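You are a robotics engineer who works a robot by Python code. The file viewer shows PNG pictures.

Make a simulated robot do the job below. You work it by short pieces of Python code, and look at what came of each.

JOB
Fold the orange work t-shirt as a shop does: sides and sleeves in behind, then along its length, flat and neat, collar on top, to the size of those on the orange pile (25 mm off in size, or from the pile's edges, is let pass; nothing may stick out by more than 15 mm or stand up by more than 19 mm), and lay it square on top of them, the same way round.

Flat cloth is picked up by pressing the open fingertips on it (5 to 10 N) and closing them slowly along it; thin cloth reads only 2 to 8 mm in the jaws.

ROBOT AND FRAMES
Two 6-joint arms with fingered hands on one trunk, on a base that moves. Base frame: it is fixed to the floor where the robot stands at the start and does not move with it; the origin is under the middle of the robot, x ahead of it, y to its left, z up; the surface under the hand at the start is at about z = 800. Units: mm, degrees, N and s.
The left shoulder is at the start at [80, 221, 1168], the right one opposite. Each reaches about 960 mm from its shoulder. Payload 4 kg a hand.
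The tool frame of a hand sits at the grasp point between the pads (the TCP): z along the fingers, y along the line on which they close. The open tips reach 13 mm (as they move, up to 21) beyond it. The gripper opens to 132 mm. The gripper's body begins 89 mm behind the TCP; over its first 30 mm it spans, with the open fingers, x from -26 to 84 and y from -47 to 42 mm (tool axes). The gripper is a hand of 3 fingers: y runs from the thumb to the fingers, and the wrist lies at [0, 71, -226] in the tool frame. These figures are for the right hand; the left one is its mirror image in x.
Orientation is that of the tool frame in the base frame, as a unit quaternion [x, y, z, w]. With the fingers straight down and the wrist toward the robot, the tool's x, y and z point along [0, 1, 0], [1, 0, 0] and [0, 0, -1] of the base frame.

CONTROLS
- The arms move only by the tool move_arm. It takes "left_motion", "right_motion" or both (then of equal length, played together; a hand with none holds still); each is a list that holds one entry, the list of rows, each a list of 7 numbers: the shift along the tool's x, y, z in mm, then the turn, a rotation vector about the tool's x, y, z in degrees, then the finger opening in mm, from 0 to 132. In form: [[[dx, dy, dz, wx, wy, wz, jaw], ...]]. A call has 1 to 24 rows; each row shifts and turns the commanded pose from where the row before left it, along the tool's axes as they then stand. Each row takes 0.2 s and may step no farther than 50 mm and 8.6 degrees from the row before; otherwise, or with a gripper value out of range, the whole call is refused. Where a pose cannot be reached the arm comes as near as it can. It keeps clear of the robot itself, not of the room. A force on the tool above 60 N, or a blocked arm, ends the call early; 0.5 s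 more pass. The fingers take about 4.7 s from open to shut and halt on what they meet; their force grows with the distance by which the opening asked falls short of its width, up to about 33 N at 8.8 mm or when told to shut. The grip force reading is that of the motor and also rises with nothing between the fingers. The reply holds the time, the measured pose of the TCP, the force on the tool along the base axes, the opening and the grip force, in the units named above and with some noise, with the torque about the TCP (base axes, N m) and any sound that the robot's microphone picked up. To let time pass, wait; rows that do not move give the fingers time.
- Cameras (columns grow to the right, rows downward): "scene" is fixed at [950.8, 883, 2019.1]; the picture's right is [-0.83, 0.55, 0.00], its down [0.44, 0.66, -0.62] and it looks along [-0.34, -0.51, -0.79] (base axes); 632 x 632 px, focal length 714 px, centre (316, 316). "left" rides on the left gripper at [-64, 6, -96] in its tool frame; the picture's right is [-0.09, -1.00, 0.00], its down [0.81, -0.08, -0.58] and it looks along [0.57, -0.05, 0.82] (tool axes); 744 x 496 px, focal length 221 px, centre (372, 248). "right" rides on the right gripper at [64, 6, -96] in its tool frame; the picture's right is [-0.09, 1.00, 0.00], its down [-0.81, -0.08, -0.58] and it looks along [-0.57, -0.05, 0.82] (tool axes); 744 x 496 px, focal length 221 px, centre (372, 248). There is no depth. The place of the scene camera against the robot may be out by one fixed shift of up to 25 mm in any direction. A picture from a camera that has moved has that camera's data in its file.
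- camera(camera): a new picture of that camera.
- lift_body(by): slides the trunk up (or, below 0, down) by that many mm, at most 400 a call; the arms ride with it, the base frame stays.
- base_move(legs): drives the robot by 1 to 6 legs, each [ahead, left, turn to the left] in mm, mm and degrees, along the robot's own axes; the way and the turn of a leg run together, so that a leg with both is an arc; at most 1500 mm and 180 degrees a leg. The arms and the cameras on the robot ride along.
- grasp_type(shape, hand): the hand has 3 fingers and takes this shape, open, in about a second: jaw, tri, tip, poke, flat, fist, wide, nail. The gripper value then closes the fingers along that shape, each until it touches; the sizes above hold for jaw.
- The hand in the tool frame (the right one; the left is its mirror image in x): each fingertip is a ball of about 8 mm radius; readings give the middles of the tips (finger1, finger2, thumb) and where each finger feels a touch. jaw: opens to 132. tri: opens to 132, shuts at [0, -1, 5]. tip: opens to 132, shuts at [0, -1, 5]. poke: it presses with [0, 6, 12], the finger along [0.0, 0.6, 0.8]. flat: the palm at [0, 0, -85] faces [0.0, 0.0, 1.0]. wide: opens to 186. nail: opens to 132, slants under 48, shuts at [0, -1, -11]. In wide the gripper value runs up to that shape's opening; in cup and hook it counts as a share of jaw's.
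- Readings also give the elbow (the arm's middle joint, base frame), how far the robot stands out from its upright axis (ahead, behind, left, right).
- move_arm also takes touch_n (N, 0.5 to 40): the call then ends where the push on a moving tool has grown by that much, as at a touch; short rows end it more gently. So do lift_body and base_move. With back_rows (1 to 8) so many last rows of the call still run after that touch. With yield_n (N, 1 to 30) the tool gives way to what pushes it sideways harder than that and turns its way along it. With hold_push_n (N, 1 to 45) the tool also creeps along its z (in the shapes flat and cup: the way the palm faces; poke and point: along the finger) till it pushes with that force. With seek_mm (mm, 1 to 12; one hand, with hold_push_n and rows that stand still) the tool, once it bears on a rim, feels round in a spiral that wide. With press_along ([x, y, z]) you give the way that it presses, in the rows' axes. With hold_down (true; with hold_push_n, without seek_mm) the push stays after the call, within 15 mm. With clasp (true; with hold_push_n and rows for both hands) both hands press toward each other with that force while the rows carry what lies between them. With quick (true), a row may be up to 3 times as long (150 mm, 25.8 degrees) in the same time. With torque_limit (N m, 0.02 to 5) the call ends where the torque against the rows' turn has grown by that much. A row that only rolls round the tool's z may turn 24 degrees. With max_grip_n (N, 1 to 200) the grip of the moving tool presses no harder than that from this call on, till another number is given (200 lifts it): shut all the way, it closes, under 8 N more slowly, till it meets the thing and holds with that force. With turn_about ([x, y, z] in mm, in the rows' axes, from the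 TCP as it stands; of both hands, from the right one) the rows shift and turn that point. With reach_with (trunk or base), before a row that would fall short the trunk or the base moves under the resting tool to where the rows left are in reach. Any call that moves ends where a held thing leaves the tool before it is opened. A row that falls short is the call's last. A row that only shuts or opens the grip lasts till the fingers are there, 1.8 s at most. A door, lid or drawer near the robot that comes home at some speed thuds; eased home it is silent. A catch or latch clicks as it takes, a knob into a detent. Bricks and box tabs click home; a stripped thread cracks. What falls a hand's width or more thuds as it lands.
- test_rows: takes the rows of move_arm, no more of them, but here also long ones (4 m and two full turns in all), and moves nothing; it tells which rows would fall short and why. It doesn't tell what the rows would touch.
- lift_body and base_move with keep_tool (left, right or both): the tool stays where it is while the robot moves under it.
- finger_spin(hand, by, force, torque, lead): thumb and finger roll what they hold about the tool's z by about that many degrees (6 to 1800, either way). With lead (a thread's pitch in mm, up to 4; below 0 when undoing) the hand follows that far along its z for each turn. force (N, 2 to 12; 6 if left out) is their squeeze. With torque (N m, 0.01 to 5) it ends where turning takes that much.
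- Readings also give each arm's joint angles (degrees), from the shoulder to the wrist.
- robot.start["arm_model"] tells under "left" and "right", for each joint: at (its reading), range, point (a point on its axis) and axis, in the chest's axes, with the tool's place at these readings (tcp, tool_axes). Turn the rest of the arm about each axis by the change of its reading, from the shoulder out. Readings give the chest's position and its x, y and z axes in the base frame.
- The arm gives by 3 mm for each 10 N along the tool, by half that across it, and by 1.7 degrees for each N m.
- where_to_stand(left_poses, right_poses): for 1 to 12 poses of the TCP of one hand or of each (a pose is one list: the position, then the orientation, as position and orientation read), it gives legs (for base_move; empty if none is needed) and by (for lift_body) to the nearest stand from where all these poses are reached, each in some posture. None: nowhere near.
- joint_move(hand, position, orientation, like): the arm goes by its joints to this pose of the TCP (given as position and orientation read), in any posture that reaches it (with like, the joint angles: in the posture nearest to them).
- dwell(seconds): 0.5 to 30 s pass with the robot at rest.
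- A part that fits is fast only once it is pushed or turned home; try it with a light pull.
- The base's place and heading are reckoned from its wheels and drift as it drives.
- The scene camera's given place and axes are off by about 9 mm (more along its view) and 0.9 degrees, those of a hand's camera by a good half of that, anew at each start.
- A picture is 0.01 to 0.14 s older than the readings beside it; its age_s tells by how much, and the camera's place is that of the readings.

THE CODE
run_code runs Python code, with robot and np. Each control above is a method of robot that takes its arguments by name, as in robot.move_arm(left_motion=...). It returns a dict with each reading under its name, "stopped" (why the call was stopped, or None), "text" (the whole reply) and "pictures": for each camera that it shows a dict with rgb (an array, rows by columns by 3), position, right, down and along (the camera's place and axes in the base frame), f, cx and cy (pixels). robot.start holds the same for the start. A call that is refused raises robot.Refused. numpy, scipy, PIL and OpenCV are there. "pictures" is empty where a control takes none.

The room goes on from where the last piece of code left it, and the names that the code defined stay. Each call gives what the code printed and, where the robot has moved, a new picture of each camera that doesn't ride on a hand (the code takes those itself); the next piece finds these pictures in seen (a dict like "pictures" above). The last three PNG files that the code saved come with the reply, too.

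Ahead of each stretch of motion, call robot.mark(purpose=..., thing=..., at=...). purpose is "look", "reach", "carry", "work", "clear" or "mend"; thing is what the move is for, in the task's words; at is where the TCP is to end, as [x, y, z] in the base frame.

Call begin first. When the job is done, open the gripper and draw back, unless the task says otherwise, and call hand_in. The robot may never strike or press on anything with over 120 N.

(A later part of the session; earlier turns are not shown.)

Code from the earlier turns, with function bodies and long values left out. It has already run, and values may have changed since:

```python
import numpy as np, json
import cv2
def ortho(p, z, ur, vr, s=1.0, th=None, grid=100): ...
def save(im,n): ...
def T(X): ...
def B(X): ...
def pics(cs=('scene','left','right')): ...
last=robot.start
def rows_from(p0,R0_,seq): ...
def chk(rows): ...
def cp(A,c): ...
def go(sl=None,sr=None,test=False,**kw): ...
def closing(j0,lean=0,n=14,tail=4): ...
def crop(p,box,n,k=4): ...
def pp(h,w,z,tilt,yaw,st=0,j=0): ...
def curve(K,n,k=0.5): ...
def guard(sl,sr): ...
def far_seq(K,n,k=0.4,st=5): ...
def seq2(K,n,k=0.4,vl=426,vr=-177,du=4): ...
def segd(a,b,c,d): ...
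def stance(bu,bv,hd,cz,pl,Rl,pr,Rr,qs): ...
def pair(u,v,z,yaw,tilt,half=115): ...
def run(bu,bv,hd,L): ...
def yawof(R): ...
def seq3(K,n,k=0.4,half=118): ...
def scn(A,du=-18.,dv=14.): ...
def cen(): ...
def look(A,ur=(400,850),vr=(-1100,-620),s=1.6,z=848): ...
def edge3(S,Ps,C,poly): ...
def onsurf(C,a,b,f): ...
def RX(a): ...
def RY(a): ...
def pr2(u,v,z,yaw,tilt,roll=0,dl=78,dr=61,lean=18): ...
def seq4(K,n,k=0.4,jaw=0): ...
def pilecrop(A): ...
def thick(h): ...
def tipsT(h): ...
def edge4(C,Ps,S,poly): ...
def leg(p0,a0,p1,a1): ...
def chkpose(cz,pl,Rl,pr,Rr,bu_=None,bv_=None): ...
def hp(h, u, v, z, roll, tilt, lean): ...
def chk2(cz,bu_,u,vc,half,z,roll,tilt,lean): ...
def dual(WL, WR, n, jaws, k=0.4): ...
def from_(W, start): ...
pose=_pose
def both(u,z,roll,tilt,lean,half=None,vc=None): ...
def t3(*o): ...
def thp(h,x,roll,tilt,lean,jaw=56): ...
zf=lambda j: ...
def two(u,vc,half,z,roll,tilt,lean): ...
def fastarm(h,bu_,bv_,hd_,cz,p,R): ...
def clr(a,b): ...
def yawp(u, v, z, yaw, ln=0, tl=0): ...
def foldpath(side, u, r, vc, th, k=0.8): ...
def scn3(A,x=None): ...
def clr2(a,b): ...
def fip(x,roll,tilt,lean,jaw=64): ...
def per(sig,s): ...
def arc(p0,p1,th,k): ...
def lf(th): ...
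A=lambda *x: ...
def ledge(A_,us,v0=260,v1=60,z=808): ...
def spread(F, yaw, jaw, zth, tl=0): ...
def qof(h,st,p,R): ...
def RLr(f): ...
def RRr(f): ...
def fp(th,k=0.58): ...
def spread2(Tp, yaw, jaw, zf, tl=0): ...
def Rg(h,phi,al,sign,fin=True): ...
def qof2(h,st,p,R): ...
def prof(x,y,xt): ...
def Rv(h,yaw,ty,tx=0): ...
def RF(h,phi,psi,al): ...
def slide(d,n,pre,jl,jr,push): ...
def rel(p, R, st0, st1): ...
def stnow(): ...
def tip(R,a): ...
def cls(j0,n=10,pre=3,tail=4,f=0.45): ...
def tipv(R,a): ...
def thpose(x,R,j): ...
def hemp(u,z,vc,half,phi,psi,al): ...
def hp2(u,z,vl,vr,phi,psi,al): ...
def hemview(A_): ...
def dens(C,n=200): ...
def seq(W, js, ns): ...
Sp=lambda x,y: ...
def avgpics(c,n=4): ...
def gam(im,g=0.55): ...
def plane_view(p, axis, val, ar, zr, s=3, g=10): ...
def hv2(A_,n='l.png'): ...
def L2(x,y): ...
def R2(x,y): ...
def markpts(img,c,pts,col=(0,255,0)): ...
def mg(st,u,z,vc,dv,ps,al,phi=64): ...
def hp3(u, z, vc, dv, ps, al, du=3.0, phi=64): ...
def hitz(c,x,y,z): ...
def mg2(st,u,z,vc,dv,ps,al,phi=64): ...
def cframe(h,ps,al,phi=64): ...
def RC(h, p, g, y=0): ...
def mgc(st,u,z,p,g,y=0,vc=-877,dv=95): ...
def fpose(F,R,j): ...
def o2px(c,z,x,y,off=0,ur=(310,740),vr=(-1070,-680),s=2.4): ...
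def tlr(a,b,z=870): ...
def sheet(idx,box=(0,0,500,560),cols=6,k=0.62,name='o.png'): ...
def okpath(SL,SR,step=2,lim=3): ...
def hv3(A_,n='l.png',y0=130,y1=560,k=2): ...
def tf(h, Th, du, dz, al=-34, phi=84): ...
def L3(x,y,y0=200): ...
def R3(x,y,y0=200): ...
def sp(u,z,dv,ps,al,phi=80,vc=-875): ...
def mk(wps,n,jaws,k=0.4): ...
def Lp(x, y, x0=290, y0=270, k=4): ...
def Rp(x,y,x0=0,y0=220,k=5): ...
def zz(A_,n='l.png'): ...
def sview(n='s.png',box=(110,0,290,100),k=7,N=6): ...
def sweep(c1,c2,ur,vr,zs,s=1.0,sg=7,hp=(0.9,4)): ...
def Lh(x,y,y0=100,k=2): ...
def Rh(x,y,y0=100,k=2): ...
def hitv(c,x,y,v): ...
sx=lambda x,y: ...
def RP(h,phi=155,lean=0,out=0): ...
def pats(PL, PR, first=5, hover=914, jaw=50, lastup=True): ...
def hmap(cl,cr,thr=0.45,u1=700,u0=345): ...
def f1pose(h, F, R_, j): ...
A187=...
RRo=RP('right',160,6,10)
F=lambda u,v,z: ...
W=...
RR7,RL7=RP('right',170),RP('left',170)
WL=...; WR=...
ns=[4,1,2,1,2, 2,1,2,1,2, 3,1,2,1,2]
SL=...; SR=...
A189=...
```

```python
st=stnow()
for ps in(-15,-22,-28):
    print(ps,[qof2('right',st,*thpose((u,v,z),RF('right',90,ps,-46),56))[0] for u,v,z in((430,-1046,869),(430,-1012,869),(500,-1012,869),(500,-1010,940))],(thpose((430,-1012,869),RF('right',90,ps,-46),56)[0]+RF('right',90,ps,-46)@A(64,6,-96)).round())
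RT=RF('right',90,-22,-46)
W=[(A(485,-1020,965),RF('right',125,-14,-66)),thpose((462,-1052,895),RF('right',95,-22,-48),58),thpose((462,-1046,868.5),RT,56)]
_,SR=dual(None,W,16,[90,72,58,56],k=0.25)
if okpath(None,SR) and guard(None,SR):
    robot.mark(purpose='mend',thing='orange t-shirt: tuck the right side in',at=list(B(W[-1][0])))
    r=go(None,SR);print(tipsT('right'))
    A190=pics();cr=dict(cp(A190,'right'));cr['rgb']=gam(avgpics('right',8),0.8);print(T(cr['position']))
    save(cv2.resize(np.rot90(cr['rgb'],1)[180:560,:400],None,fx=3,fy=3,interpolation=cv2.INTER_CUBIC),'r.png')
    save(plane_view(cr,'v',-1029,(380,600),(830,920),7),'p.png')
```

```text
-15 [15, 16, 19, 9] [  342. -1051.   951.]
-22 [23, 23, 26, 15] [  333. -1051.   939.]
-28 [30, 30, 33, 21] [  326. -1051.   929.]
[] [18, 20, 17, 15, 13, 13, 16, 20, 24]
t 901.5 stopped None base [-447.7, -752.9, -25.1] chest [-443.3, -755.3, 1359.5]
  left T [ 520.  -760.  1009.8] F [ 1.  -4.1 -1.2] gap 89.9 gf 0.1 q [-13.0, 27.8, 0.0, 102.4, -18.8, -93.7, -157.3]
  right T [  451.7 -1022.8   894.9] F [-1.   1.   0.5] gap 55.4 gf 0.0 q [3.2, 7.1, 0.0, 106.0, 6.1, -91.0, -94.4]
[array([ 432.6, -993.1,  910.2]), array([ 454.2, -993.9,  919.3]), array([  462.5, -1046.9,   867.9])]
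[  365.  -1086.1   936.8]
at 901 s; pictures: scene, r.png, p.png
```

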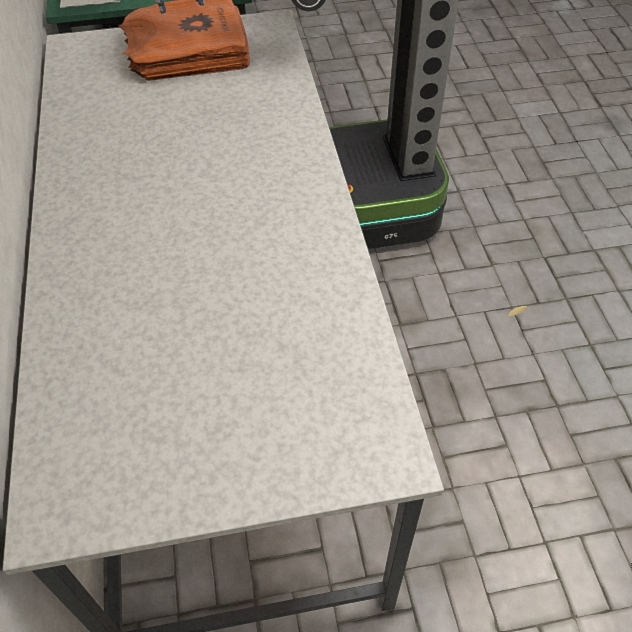

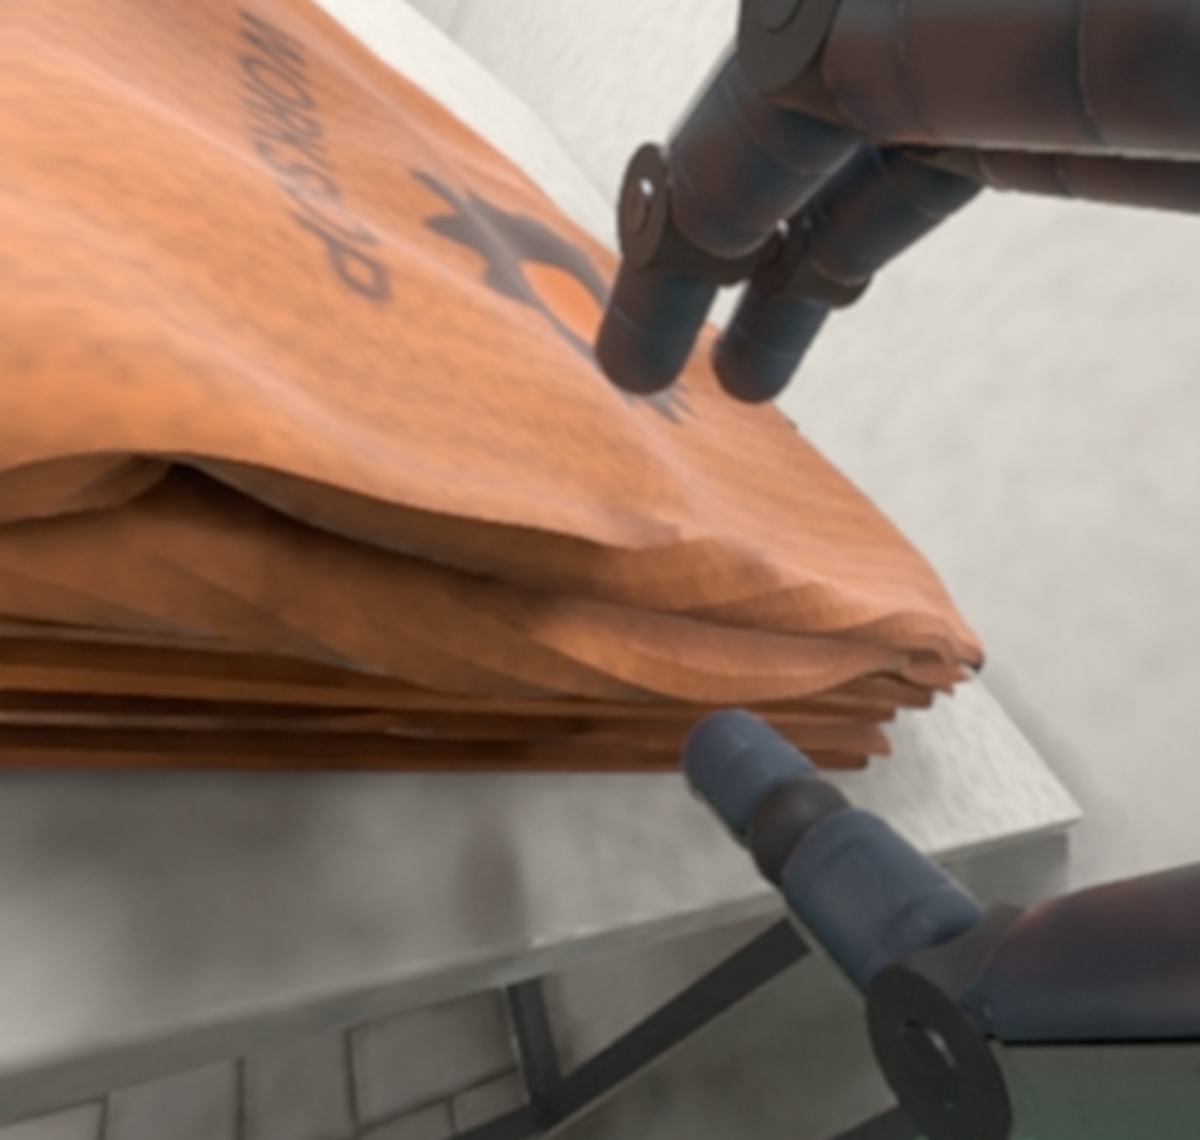

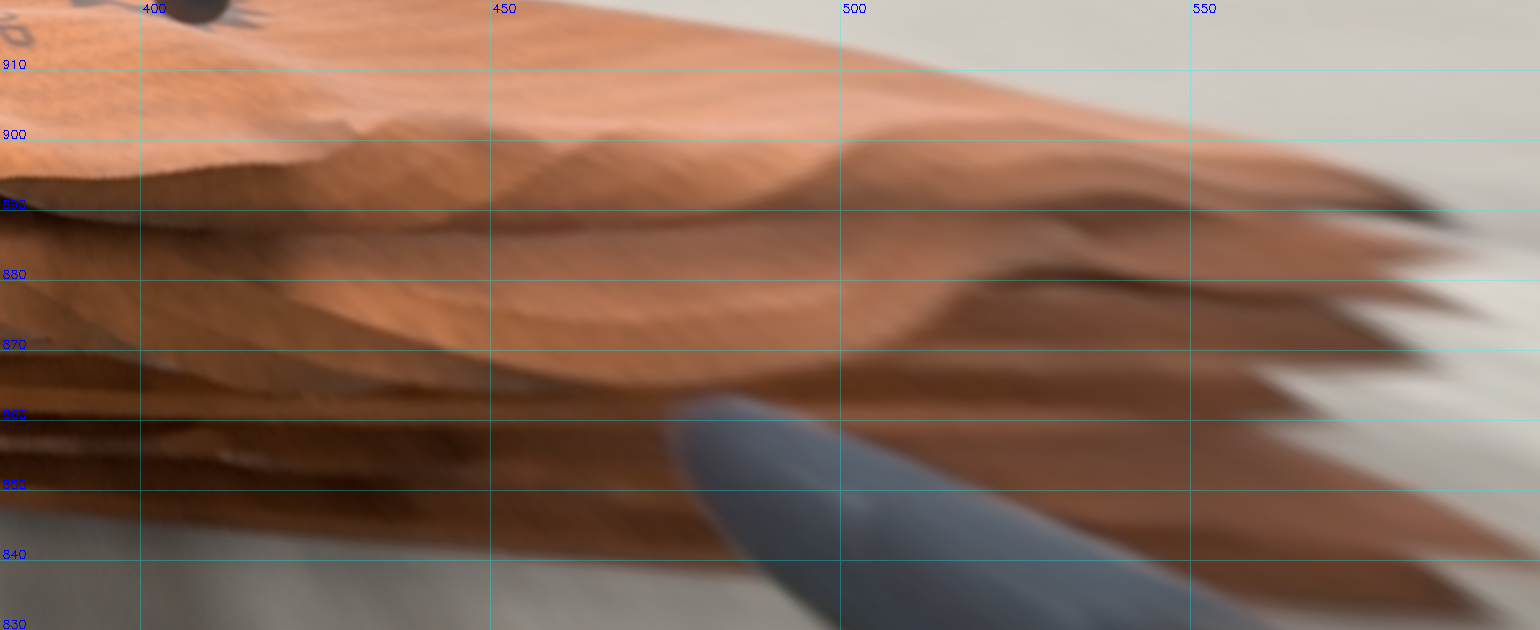

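```python
TP=lambda u,v,z:thpose((u,v,z),RT,56)
_,SR=seq({'right':[TP(464,-1030,868),TP(464,-1011,871.5)]},[56]*3,[2,4])
r=go(None,SR);print(tipsT('right'))
A191=pics(('right',));cr=dict(cp(A191,'right'));cr['rgb']=gam(avgpics('right',4),0.8)
save(cv2.resize(np.rot90(cr['rgb'],1)[180:560,:400],None,fx=3,fy=3,interpolation=cv2.INTER_CUBIC),'r.png')
```

```text
t 903.0 stopped None base [-447.7, -752.9, -25.1] chest [-443.3, -755.2, 1359.5]
  left T [ 519.9 -760.1 1009.8] F [ 1.1 -4.3 -1.2] gap 89.9 gf 0.1 q [-13.0, 27.8, 0.0, 102.4, -18.8, -93.7, -157.3]
  right T [ 454.1 -987.7  897.7] F [-1.2 -0.3 -0.6] gap 55.8 gf 0.1 q [-1.9, 7.5, 0.0, 106.2, 3.6, -91.4, -89.8]
[array([ 435.1, -957.8,  912.8]), array([ 456.8, -958.5,  921.9]), array([  464.9, -1012.1,   870.9])]
at 903 s; pictures: scene, r.png
```

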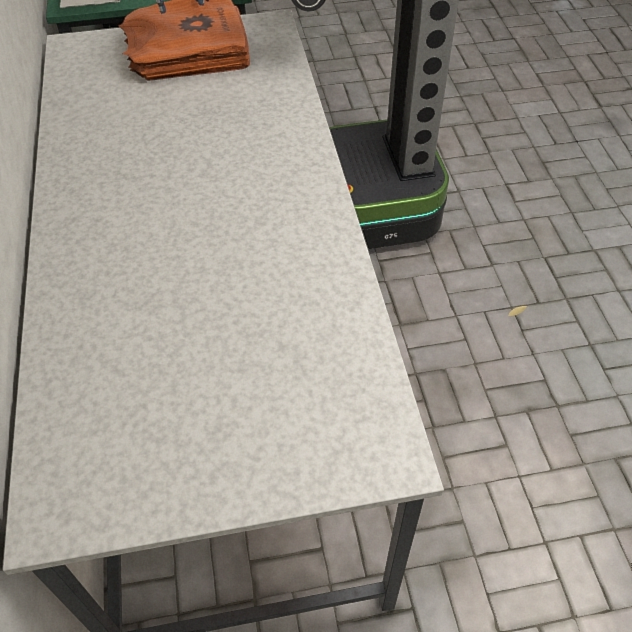

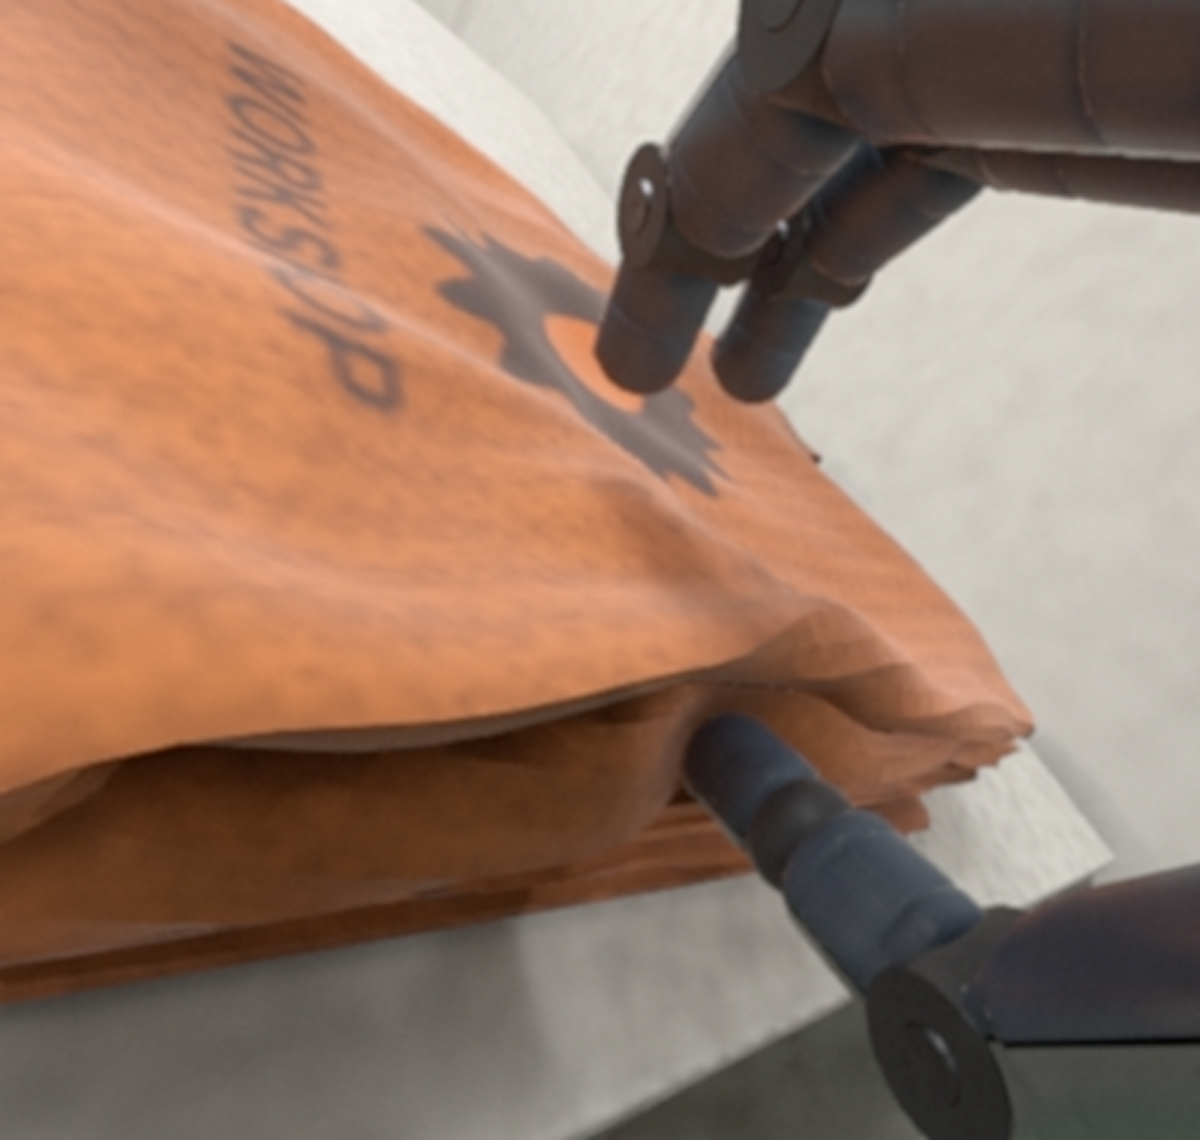

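```python
W=[TP(464,-1038,869),TP(430,-1038,868),TP(430,-1015,870.5),TP(430,-1015,870.5),TP(430,-1039,869),TP(496,-1039,869),TP(496,-1014,871),TP(496,-1014,871),TP(496,-1040,871)]
_,SR=seq({'right':W},[56]*10,[3,2,3,1,2,3,3,1,3])
if okpath(None,SR) and guard(None,SR):
    r=go(None,SR)
    _,SR=seq({'right':[TP(490,-1034,920),(A(470,-978,985),RF('right',90,-24,-46))]},[56]*3,[2,4])
    if okpath(None,SR) and guard(None,SR): r=go(None,SR)
    A192=pics();cr=dict(cp(A192,'right'));cr['rgb']=avgpics('right',8).astype(np.uint8);print(T(cr['position']))
    cl=dict(cp(A192,'left'));cl['rgb']=avgpics('left',4).astype(np.uint8)
    a=np.rot90(ortho(cr,870,(330,720),(-1050,-980),4.6,grid=10),-1);b=np.rot90(ortho(cp(A189,'right'),870,(330,720),(-1050,-980),4.6,grid=10),-1)
    c=np.rot90(ortho(cl,868,(330,720),(-1070,-1000),4.6,grid=10),-1);d=np.rot90(ortho(cp(A189,'left'),868,(330,720),(-1070,-1000),4.6,grid=10),-1)
    save(np.vstack([b,a,d,c]),'p.png');save(cv2.resize(np.rot90(cr['rgb'],1)[180:620,:400],None,fx=3,fy=3,interpolation=cv2.INTER_CUBIC),'r.png')
    hmap(cl,cr,u1=595)
```

```text
[] [24, 24, 23, 23, 23, 23, 25, 26, 26, 25, 25, 25]
t 908.5 stopped None base [-447.7, -752.9, -25.1] chest [-443.2, -755.4, 1359.5]
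  left T [ 519.9 -760.1 1009.8] F [ 1.  -3.5 -1.2] gap 89.9 gf 0.2 q [-13.0, 27.7, 0.0, 102.4, -18.8, -93.7, -157.3]
  right T [  485.7 -1015.9   897.4] F [-1.3  0.7  0.2] gap 55.7 gf 0.2 q [1.8, 12.7, 0.0, 99.5, 5.3, -90.7, -93.7]
[] [21, 16, 13, 13]
t 910.1 stopped None base [-447.7, -752.9, -25.1] chest [-443.1, -755.1, 1359.5]
  left T [ 520.  -759.8 1009.8] F [ 1.4 -3.5 -1.2] gap 89.9 gf 0.0 q [-13.0, 27.7, 0.0, 102.4, -18.8, -93.7, -157.3]
  right T [ 469.8 -978.3  985.2] F [-1.4  0.4  0.4] gap 55.7 gf 0.1 q [-3.0, 14.0, 0.0, 112.8, 3.7, -102.5, -88.1]
[  381.8 -1041.4  1024.7]
      -740  -755  -770  -785  -800  -815  -830  -845  -860  -875  -890  -905  -920  -935  -950  -965  -980  -995 -1010
595     862     .     .   898   860   868   869   887   887     .   855   891     .     .     .     .     .   892   892
580     863     .     .   897   875   875   889   889   889     .     .     .     .     .     .     .   857     .     .
565       .     .     .     .   888   888   888   888   889   905     .     .   885   858   857   856     .     .   890
550       .     .     .     .   888   888   887   893     .   910   910     .   884     .   856   879     .     .   890
535       .     .     .     .     .     .     .   885   882   880   880   880   881   907   894   879   871     .   893
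520       .     .     .   878     .     .     .   885   882   881   879   880   880   880   879   879     .     .   893
505       .     .     .     .   890   890   889   887   885   884   879   880   880   879   879   879     .     .   855
490       .     .     .     .     .   889   889   889   886   885   879   879   879   879   879     .     .     .   898
475     859     .     .     .     .   885   886   886   885   883   880   880   880   880     .     .     .     .   898
460       .   865   882     .   884   884   885   885   884   882   882     .   884     .   880   890   891   899     .
445     860     .   882     .   872     .     .   886   861     .     .     .     .     .     .   871     .   899   899
430     861     .     .     .     .     .     .     .     .     .     .     .     .     .     .     .     .     .   898
415     861     .   884     .   887     .     .     .     .     .     .     .     .     .     .     .     .   870   882
400       .     .     .     .     .     .     .     .     .     .     .     .     .     .     .     .     .     .     .
385       .     .     .     .     .     .     .     .     .     .     .     .     .     .     .     .     .     .     .
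370       .     .     .     .     .     .     .     .     .     .     .     .     .     .     .     .     .     .     .
355       .     .     .     .     .     .     .     .     .     .     .     .     .     .     .     .     .     .     .
at 910 s; pictures: scene, p.png, r.png
```

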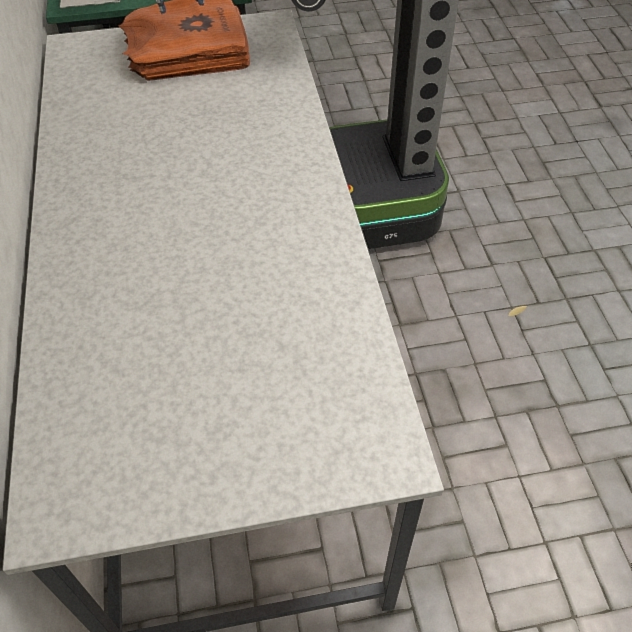

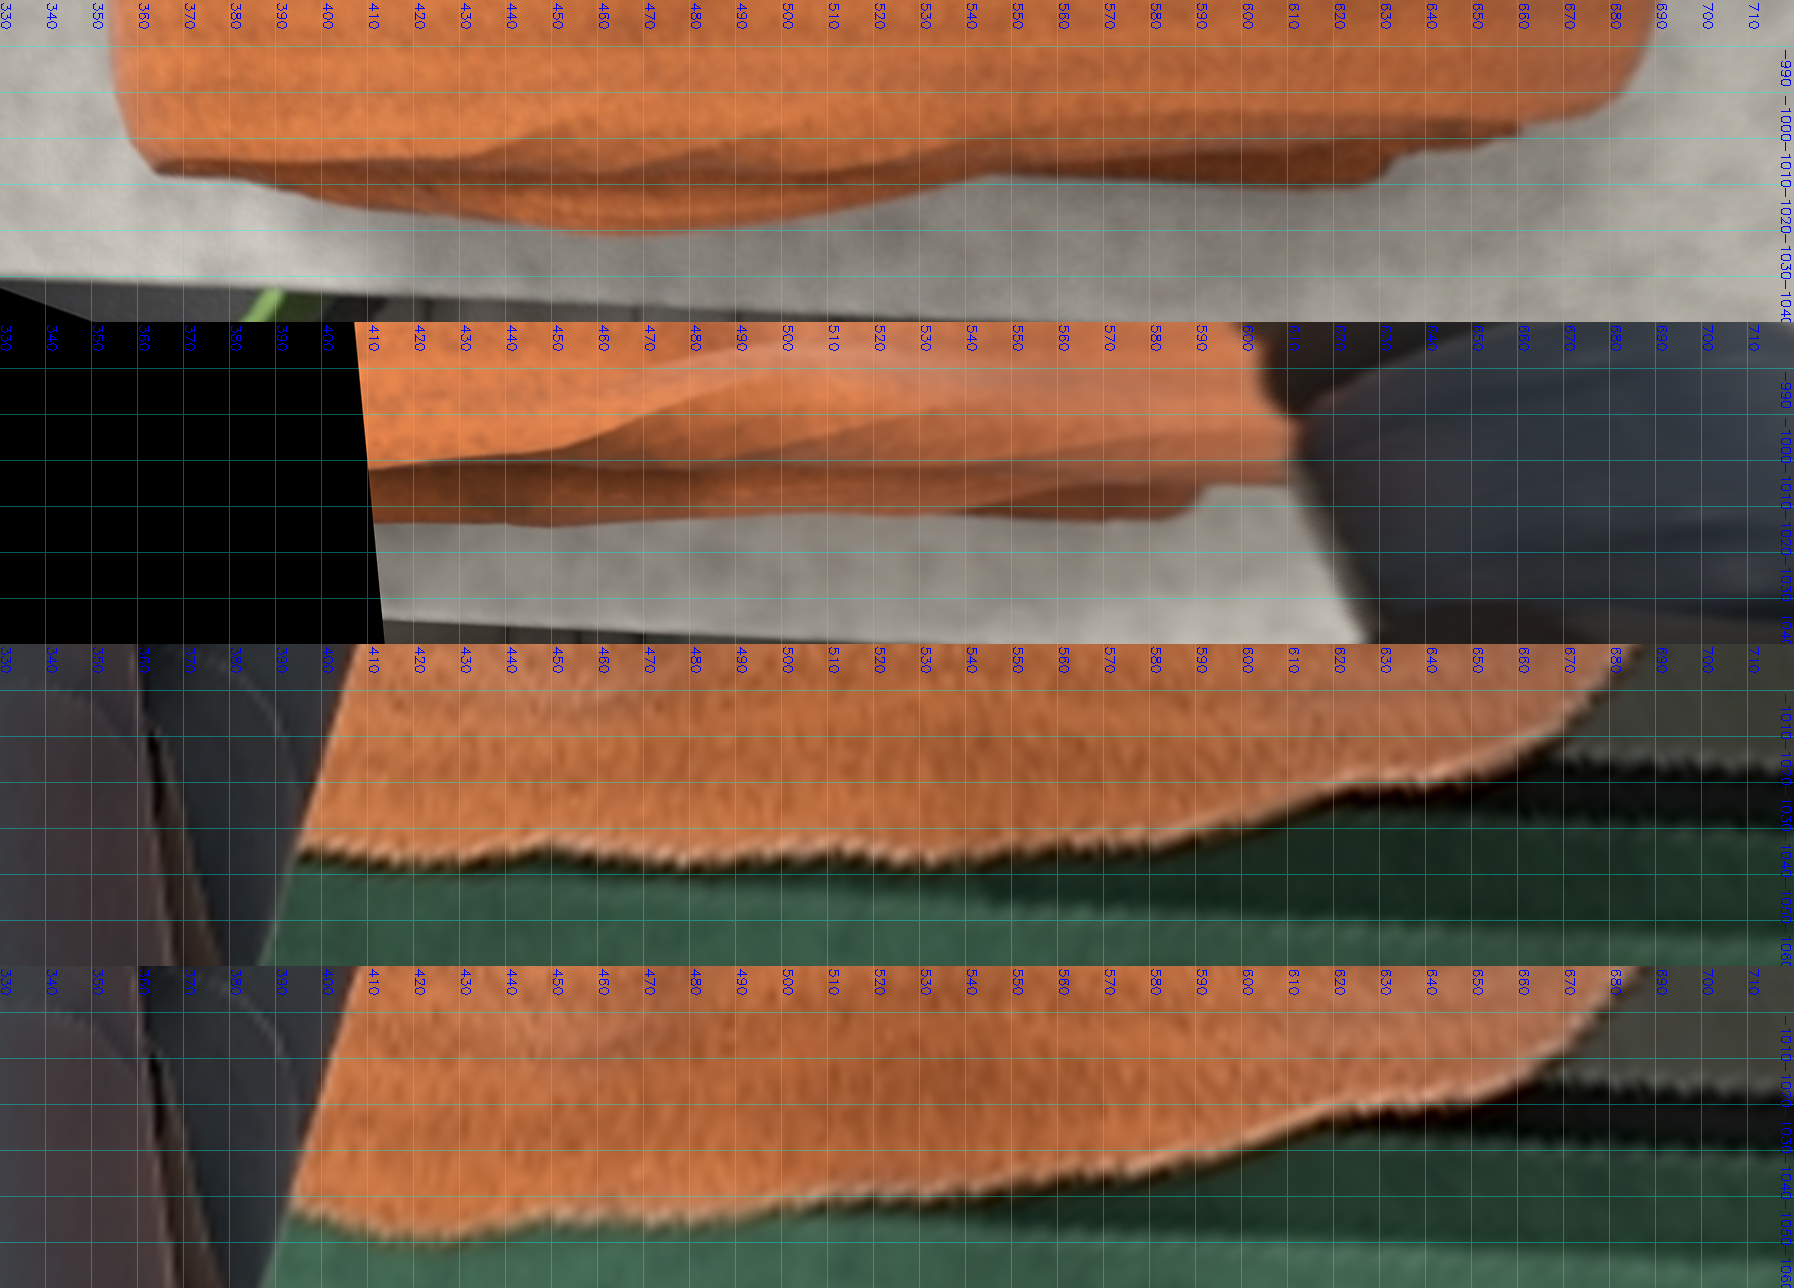

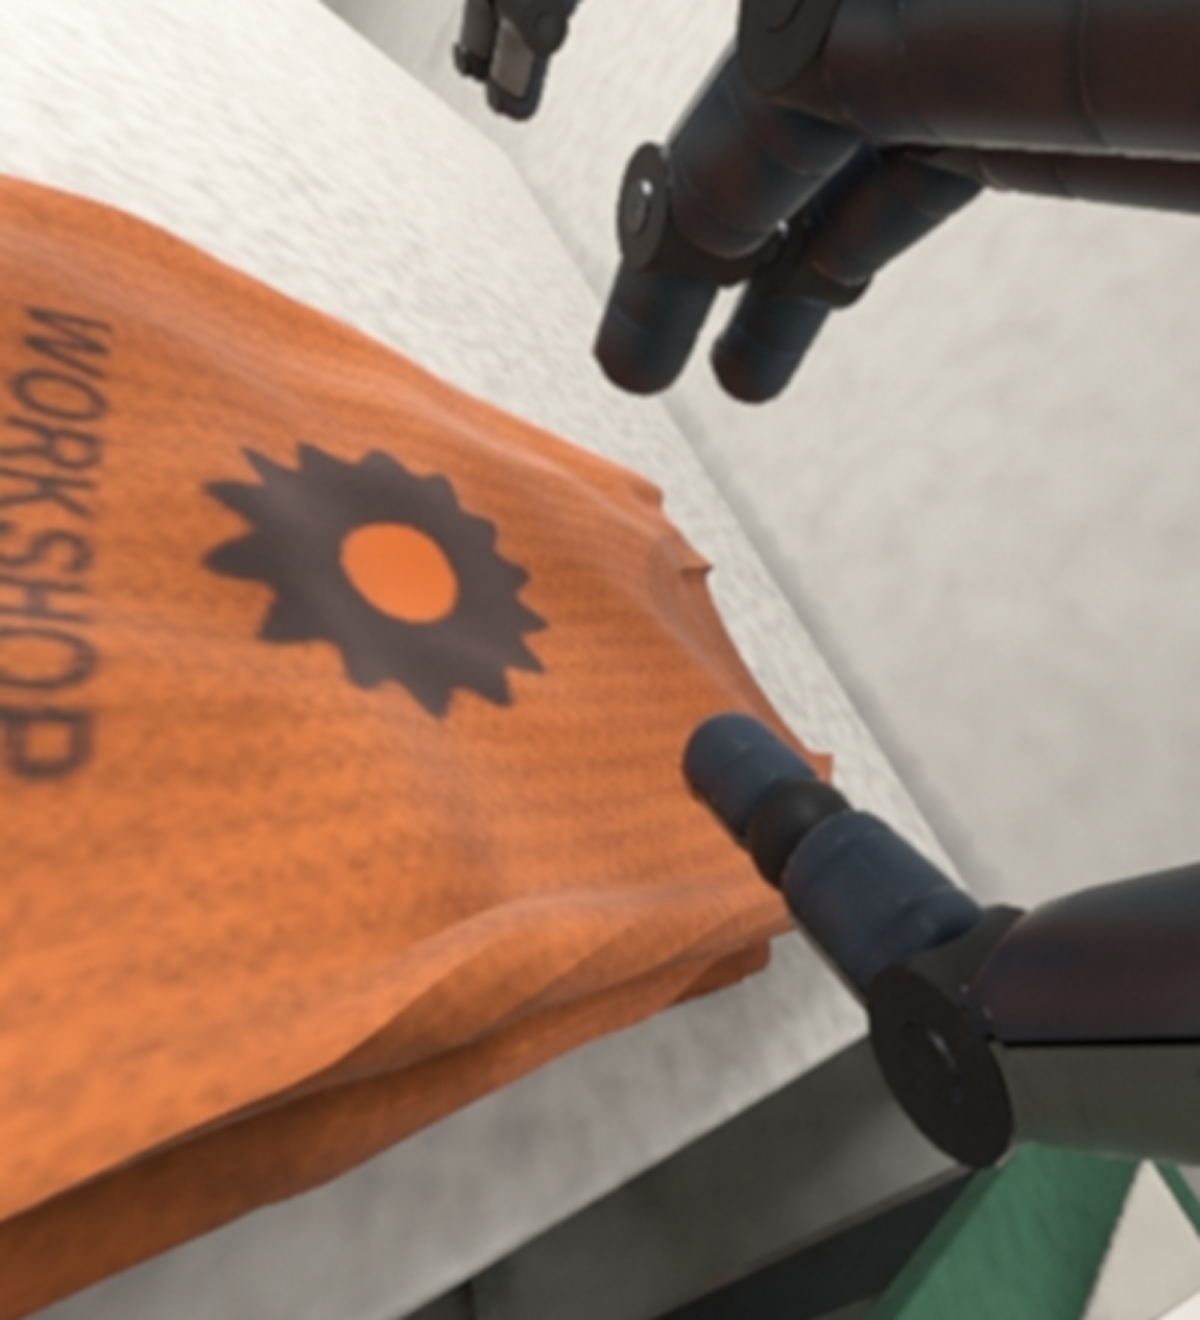

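```python
st=stnow()
def sq(u,vt,zt,vf,zf,ps=-13):
    dv,dz=vf-vt,zf-zt;d=np.hypot(dv,dz);al=-(90-np.degrees(np.arctan2(dz,dv)));j=d-17
    return (*thpose((u,vt,zt),RF('right',90,ps,al),j),j)
def sqrows(u):
    o=[sq(u,-1032,868.5,-1007,911),sq(u,-1024,869,-999,911)]
    o+=[sq(u,-1024,869,-998.5,z) for z in(903,895,888,883,883,883,889,896,904,911)]
    o+=[sq(u,-1033,869,-1008,911),sq(u,-1041,869,-1016,911)]
    return o
a0=sq(434,-1041,868,-1016,911);a1=sq(434,-1044,915,-1019,958)
_,S0=seq({'right':[a1[:2],a0[:2]]},[56,38,a0[2]],[4,3])
S1=S0+sqrows(434)
S2=[sq(458,-1042,869,-1017,911),sq(482,-1041,868.5,-1016,911)]+sqrows(482)
print(len(S1),len(S2),[round(s[2]) for s in S1])
if okpath(None,S1+S2) and guard(None,S1):
    robot.mark(purpose='work',thing='orange t-shirt: square the right edge',at=list(B(S2[7][0])))
    r=go(None,S1);r=go(None,S2)
    A193=pics();cr=dict(cp(A193,'right'));cr['rgb']=gam(avgpics('right',6),0.8);print(T(cr['position']))
    cl=dict(cp(A193,'left'));cl['rgb']=avgpics('left',4).astype(np.uint8)
    c=np.rot90(ortho(cl,868,(330,720),(-1070,-1000),4.6,grid=10),-1);d=np.rot90(ortho(cp(A192,'left'),868,(330,720),(-1070,-1000),4.6,grid=10),-1)
    save(np.vstack([d,c]),'p.png');save(cv2.resize(np.rot90(cr['rgb'],1)[180:560,:400],None,fx=3,fy=3,interpolation=cv2.INTER_CUBIC),'r.png')
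```

```text
21 16 [52, 47, 42, 38, 36, 34, 33, 32, 32, 26, 19, 15, 12, 12, 12, 15, 20, 26, 32, 32, 32]
[] [12, 10, 12, 17, 18, 16, 13, 13, 16, 18, 17, 20, 21, 19, 15, 15, 19, 20, 20, 20]
Traceback (most recent call last):
  File "code364", line 17, in <module>
    r=go(None,S1);r=go(None,S2)
  File "code14", line 20, in go
    r=robot.move_arm(**a,**kw); show(r); return r
Refused: row 12 steps farther than a row can; nothing moved
at 910 s; pictures: scene
```

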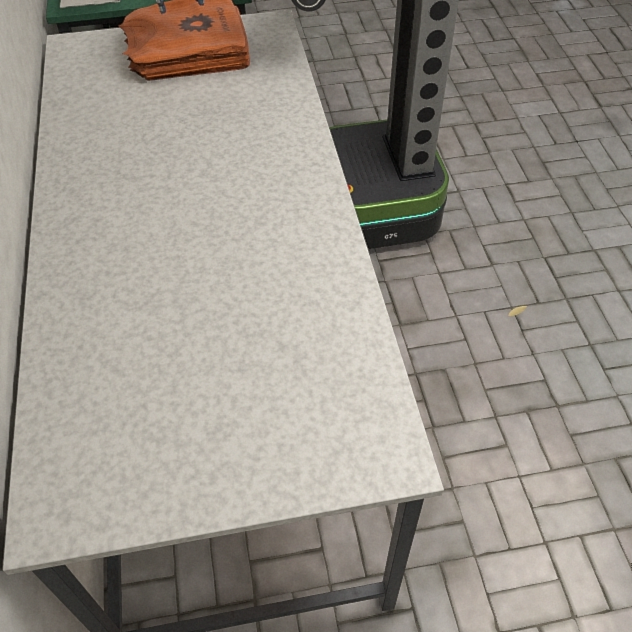

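```python
def sqrows(u):
    o=[sq(u,-1032,868.5,-1007,911),sq(u,-1024,869,-999,911)]
    o+=[sq(u,-1024,869,-998.5,z) for z in(904,897,891.5,887,883,883,887,891.5,897,904,911)]
    o+=[sq(u,-1033,869,-1008,911),sq(u,-1041,869,-1016,911)]
    return o
S1=S0+sqrows(434)
S2=[sq(458,-1042,869,-1017,911),sq(482,-1041,868.5,-1016,911)]+sqrows(482)
print(len(S1),len(S2),chk(rows_from(*pose(last,'right'),S1+S2)))
if okpath(None,S1+S2) and guard(None,S1):
    robot.mark(purpose='work',thing='orange t-shirt: square the right edge',at=list(B(S2[8][0])))
    r=go(None,S1);r=go(None,S2)
    A193=pics();cr=dict(cp(A193,'right'));cr['rgb']=gam(avgpics('right',6),0.8);print(T(cr['position']))
    cl=dict(cp(A193,'left'));cl['rgb']=avgpics('left',4).astype(np.uint8)
    c=np.rot90(ortho(cl,868,(330,720),(-1070,-1000),4.6,grid=10),-1);d=np.rot90(ortho(cp(A192,'left'),868,(330,720),(-1070,-1000),4.6,grid=10),-1)
    save(np.vstack([d,c]),'p.png');save(cv2.resize(np.rot90(cr['rgb'],1)[180:560,:400],None,fx=3,fy=3,interpolation=cv2.INTER_CUBIC),'r.png')
```

```text
22 17 (39, np.float64(28.6), np.float64(6.4))
[] [12, 10, 12, 17, 18, 16, 14, 13, 15, 17, 17, 18, 20, 20, 18, 15, 17, 19, 20, 20, 20]
t 915.0 stopped None base [-447.7, -752.9, -25.1] chest [-443.3, -755.6, 1359.5]
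  left T [ 520.  -760.3 1009.8] F [ 1.  -3.2 -1.5] gap 89.9 gf 0.1 q [-13.0, 27.7, 0.0, 102.4, -18.8, -93.7, -157.3]
  right T [  428.7 -1031.7   891.3] F [-1.   1.5  0.2] gap 31.8 gf 0.1 q [10.9, 10.2, 0.0, 97.4, 22.1, -98.4, -100.2]
t 918.9 stopped None base [-447.7, -752.9, -25.1] chest [-443.2, -755.7, 1359.5]
  left T [ 519.9 -760.3 1009.9] F [ 1.5 -3.5 -0.9] gap 89.9 gf 0.1 q [-13.0, 27.7, 0.0, 102.5, -18.8, -93.8, -157.3]
  right T [  477.  -1032.1   891.2] F [-1.4  1.3  0.5] gap 32.0 gf 0.0 q [9.6, 17.5, 0.0, 87.5, 21.5, -95.8, -99.9]
[  403.  -1112.2   928.3]
at 919 s; pictures: scene, p.png, r.png
```

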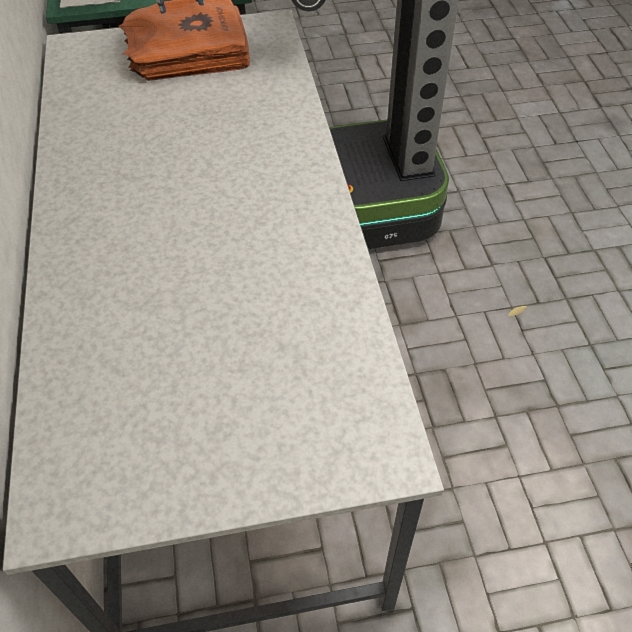

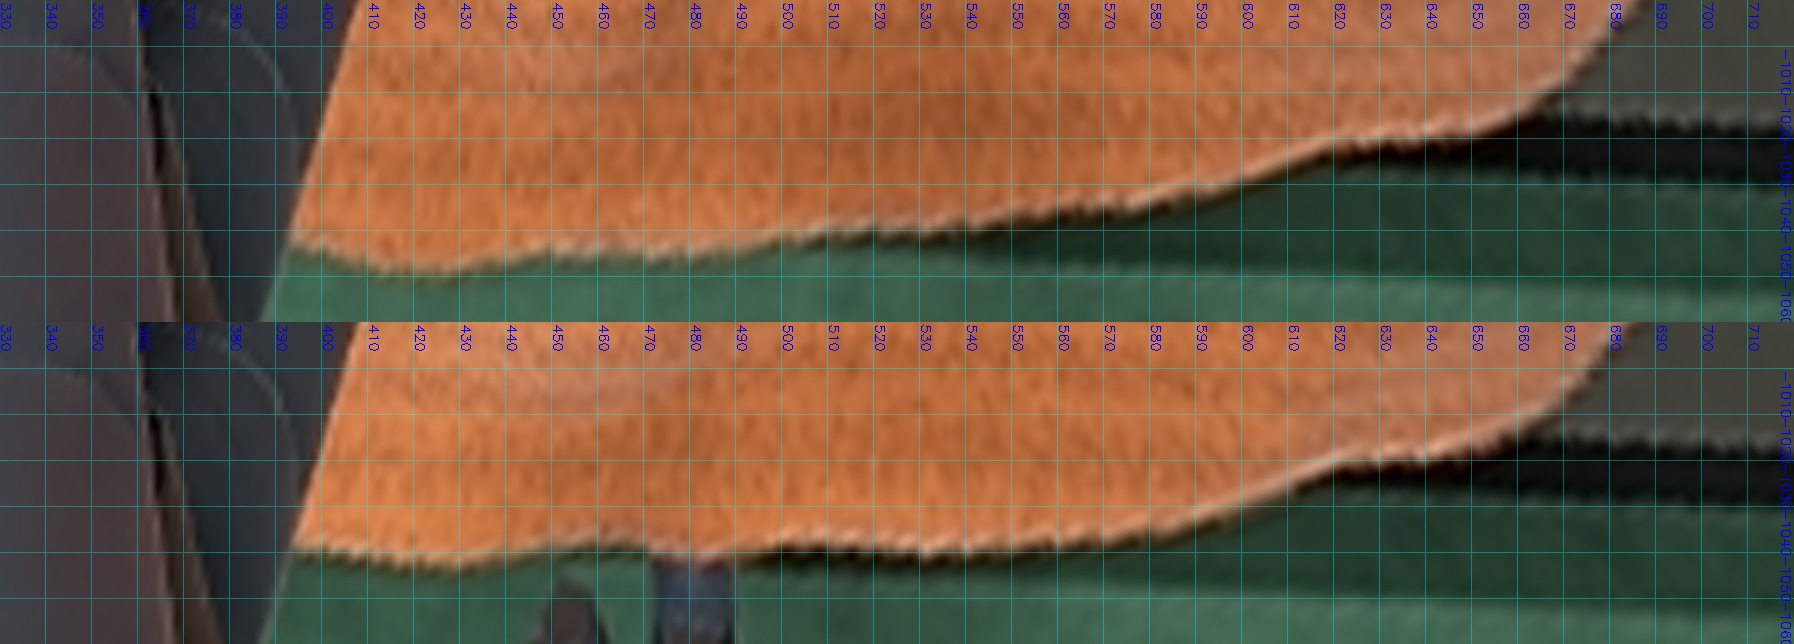

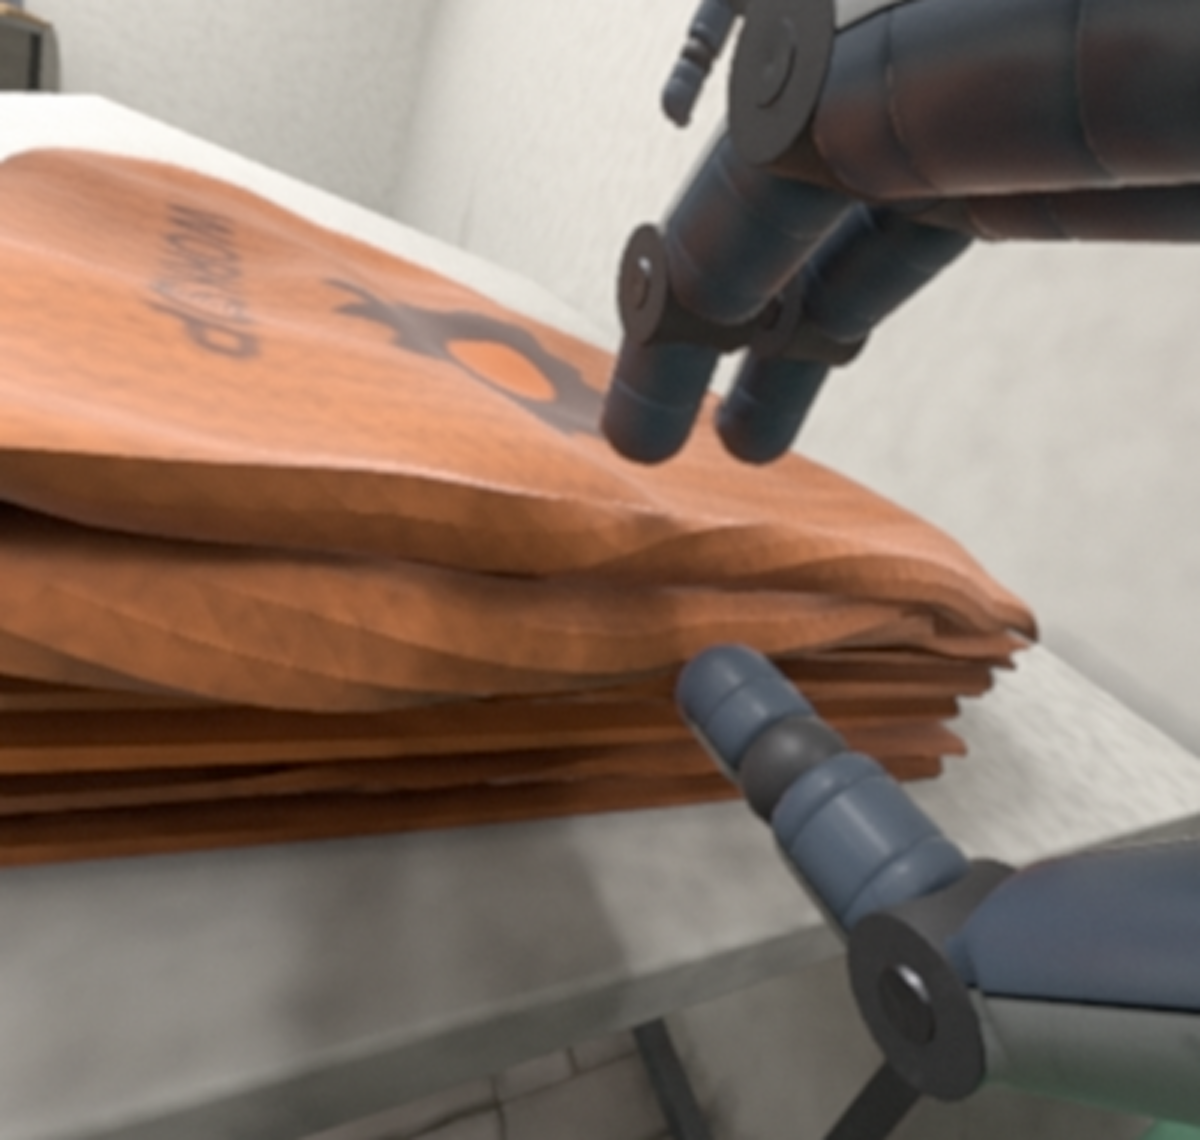

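```python
p0,R0=pose(last,'right')
_,SR=seq({'right':[(p0+A(-4,-2,45),RF('right',90,-17,-36)),(A(430,-980,1010),RF('right',90,-24,-46))]},[32,46,80],[3,6])
if okpath(None,SR) and guard(None,SR):
    robot.mark(purpose='clear',thing='orange t-shirt on the pile',at=list(B(A(430,-980,1010))))
    r=go(None,SR)
    A194=pics();cr=dict(cp(A194,'right'));cr['rgb']=avgpics('right',10).astype(np.uint8);print(T(cr['position']))
    cl=dict(cp(A194,'left'));cl['rgb']=avgpics('left',4).astype(np.uint8)
    a=np.rot90(ortho(cr,866,(330,720),(-1050,-980),4.6,grid=10),-1);b=np.rot90(ortho(cr,888,(330,720),(-1050,-980),4.6,grid=10),-1)
    c=np.rot90(ortho(cl,866,(330,720),(-780,-710),4.6,grid=10),-1)
    save(np.vstack([c,a,b]),'p.png');save(cv2.resize(np.rot90(cr['rgb'],1)[150:660,:420],None,fx=2.6,fy=2.6,interpolation=cv2.INTER_CUBIC),'r.png')
    sc=sview();hmap(cl,cr)
```

```text
[] [18, 16, 13, 10, 7, 7]
t 921.2 stopped None base [-447.7, -752.9, -25.1] chest [-443.4, -754.7, 1359.5]
  left T [ 519.8 -759.7 1009.9] F [ 1.6 -3.7 -0.9] gap 89.9 gf 0.1 q [-13.0, 27.8, 0.0, 102.4, -18.8, -93.7, -157.3]
  right T [ 429.8 -979.8 1010.6] F [-0.8  0.6  0. ] gap 79.5 gf 0.1 q [-2.7, 11.0, 0.0, 122.1, 4.0, -108.7, -87.7]
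[  341.9 -1043.1  1049.8]
      -740  -755  -770  -785  -800  -815  -830  -845  -860  -875  -890  -905  -920  -935  -950  -965  -980  -995 -1010
700       .     .     .   870     .     .     .     .   865   864   865   865   865   865   867   869     .     .     .
685       .     .     .     .     .     .     .     .   865   865   865   865     .     .     .     .     .     .     .
670       .     .     .     .     .     .     .     .     .     .     .     .     .   911   911     .     .     .   896
655       .     .     .     .     .     .     .     .     .     .     .     .     .     .     .     .     .     .     .
640       .     .     .     .     .   855     .     .     .     .     .     .     .     .     .     .     .     .   873
625       .   883     .   857   857   856   880     .     .     .     .     .     .     .     .     .     .     .     .
610       .   882   866   866   857   857   880   865     .     .     .     .     .     .     .     .     .     .     .
595       .   882   881   894   855   855     .   887   873   862     .   872   872     .     .     .     .   907   885
580       .     .     .   901   888   888     .     .   888   889   889     .     .     .     .     .     .   908   884
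565       .   859     .     .   888   887   880     .   888   907     .     .   885   856     .   905     .   908     .
550       .   860   867     .   889   887   886     .     .     .     .     .   884     .     .   862   861   907     .
535       .   860   868   876   889     .   886   885   882   880   879   880   881   909   880   879   878     .   892
520       .     .     .   876     .     .     .   885   882   881   879   880   880   880   894   878   879   862   892
505       .     .     .     .     .   891   890   888   885   884   882   879   880   880   879   879   879     .   892
490     855   862     .     .     .     .   890   889   886   885   879   879   880   880   880     .     .     .   892
475     855   861   868     .     .     .   885   885   885   884   881   880   882   882     .     .     .     .   892
460     855     .   883   883   883   884   884   885   884   882   882     .   886   887   887   888     .   893   892
445     856   856   883   896   871     .     .     .     .     .     .     .   886   887   888   887   861   892   892
430     857     .     .     .     .     .     .     .     .     .     .     .     .     .     .     .     .   884   892
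415     857     .   885   886   887     .     .     .     .     .     .     .     .     .     .     .     .     .     .
400       .   866   885   886   886   885     .     .     .     .     .     .     .     .     .     .     .     .     .
385       .     .   885   885   886     .     .     .     .     .     .     .     .     .     .     .     .   860     .
370       .     .     .     .     .     .     .     .     .     .     .     .     .     .     .   896     .     .   893
355       .   879     .     .     .     .     .   896     .     .     .     .     .     .     .     .     .     .   891
at 921 s; pictures: scene, p.png, r.png, s.png
```

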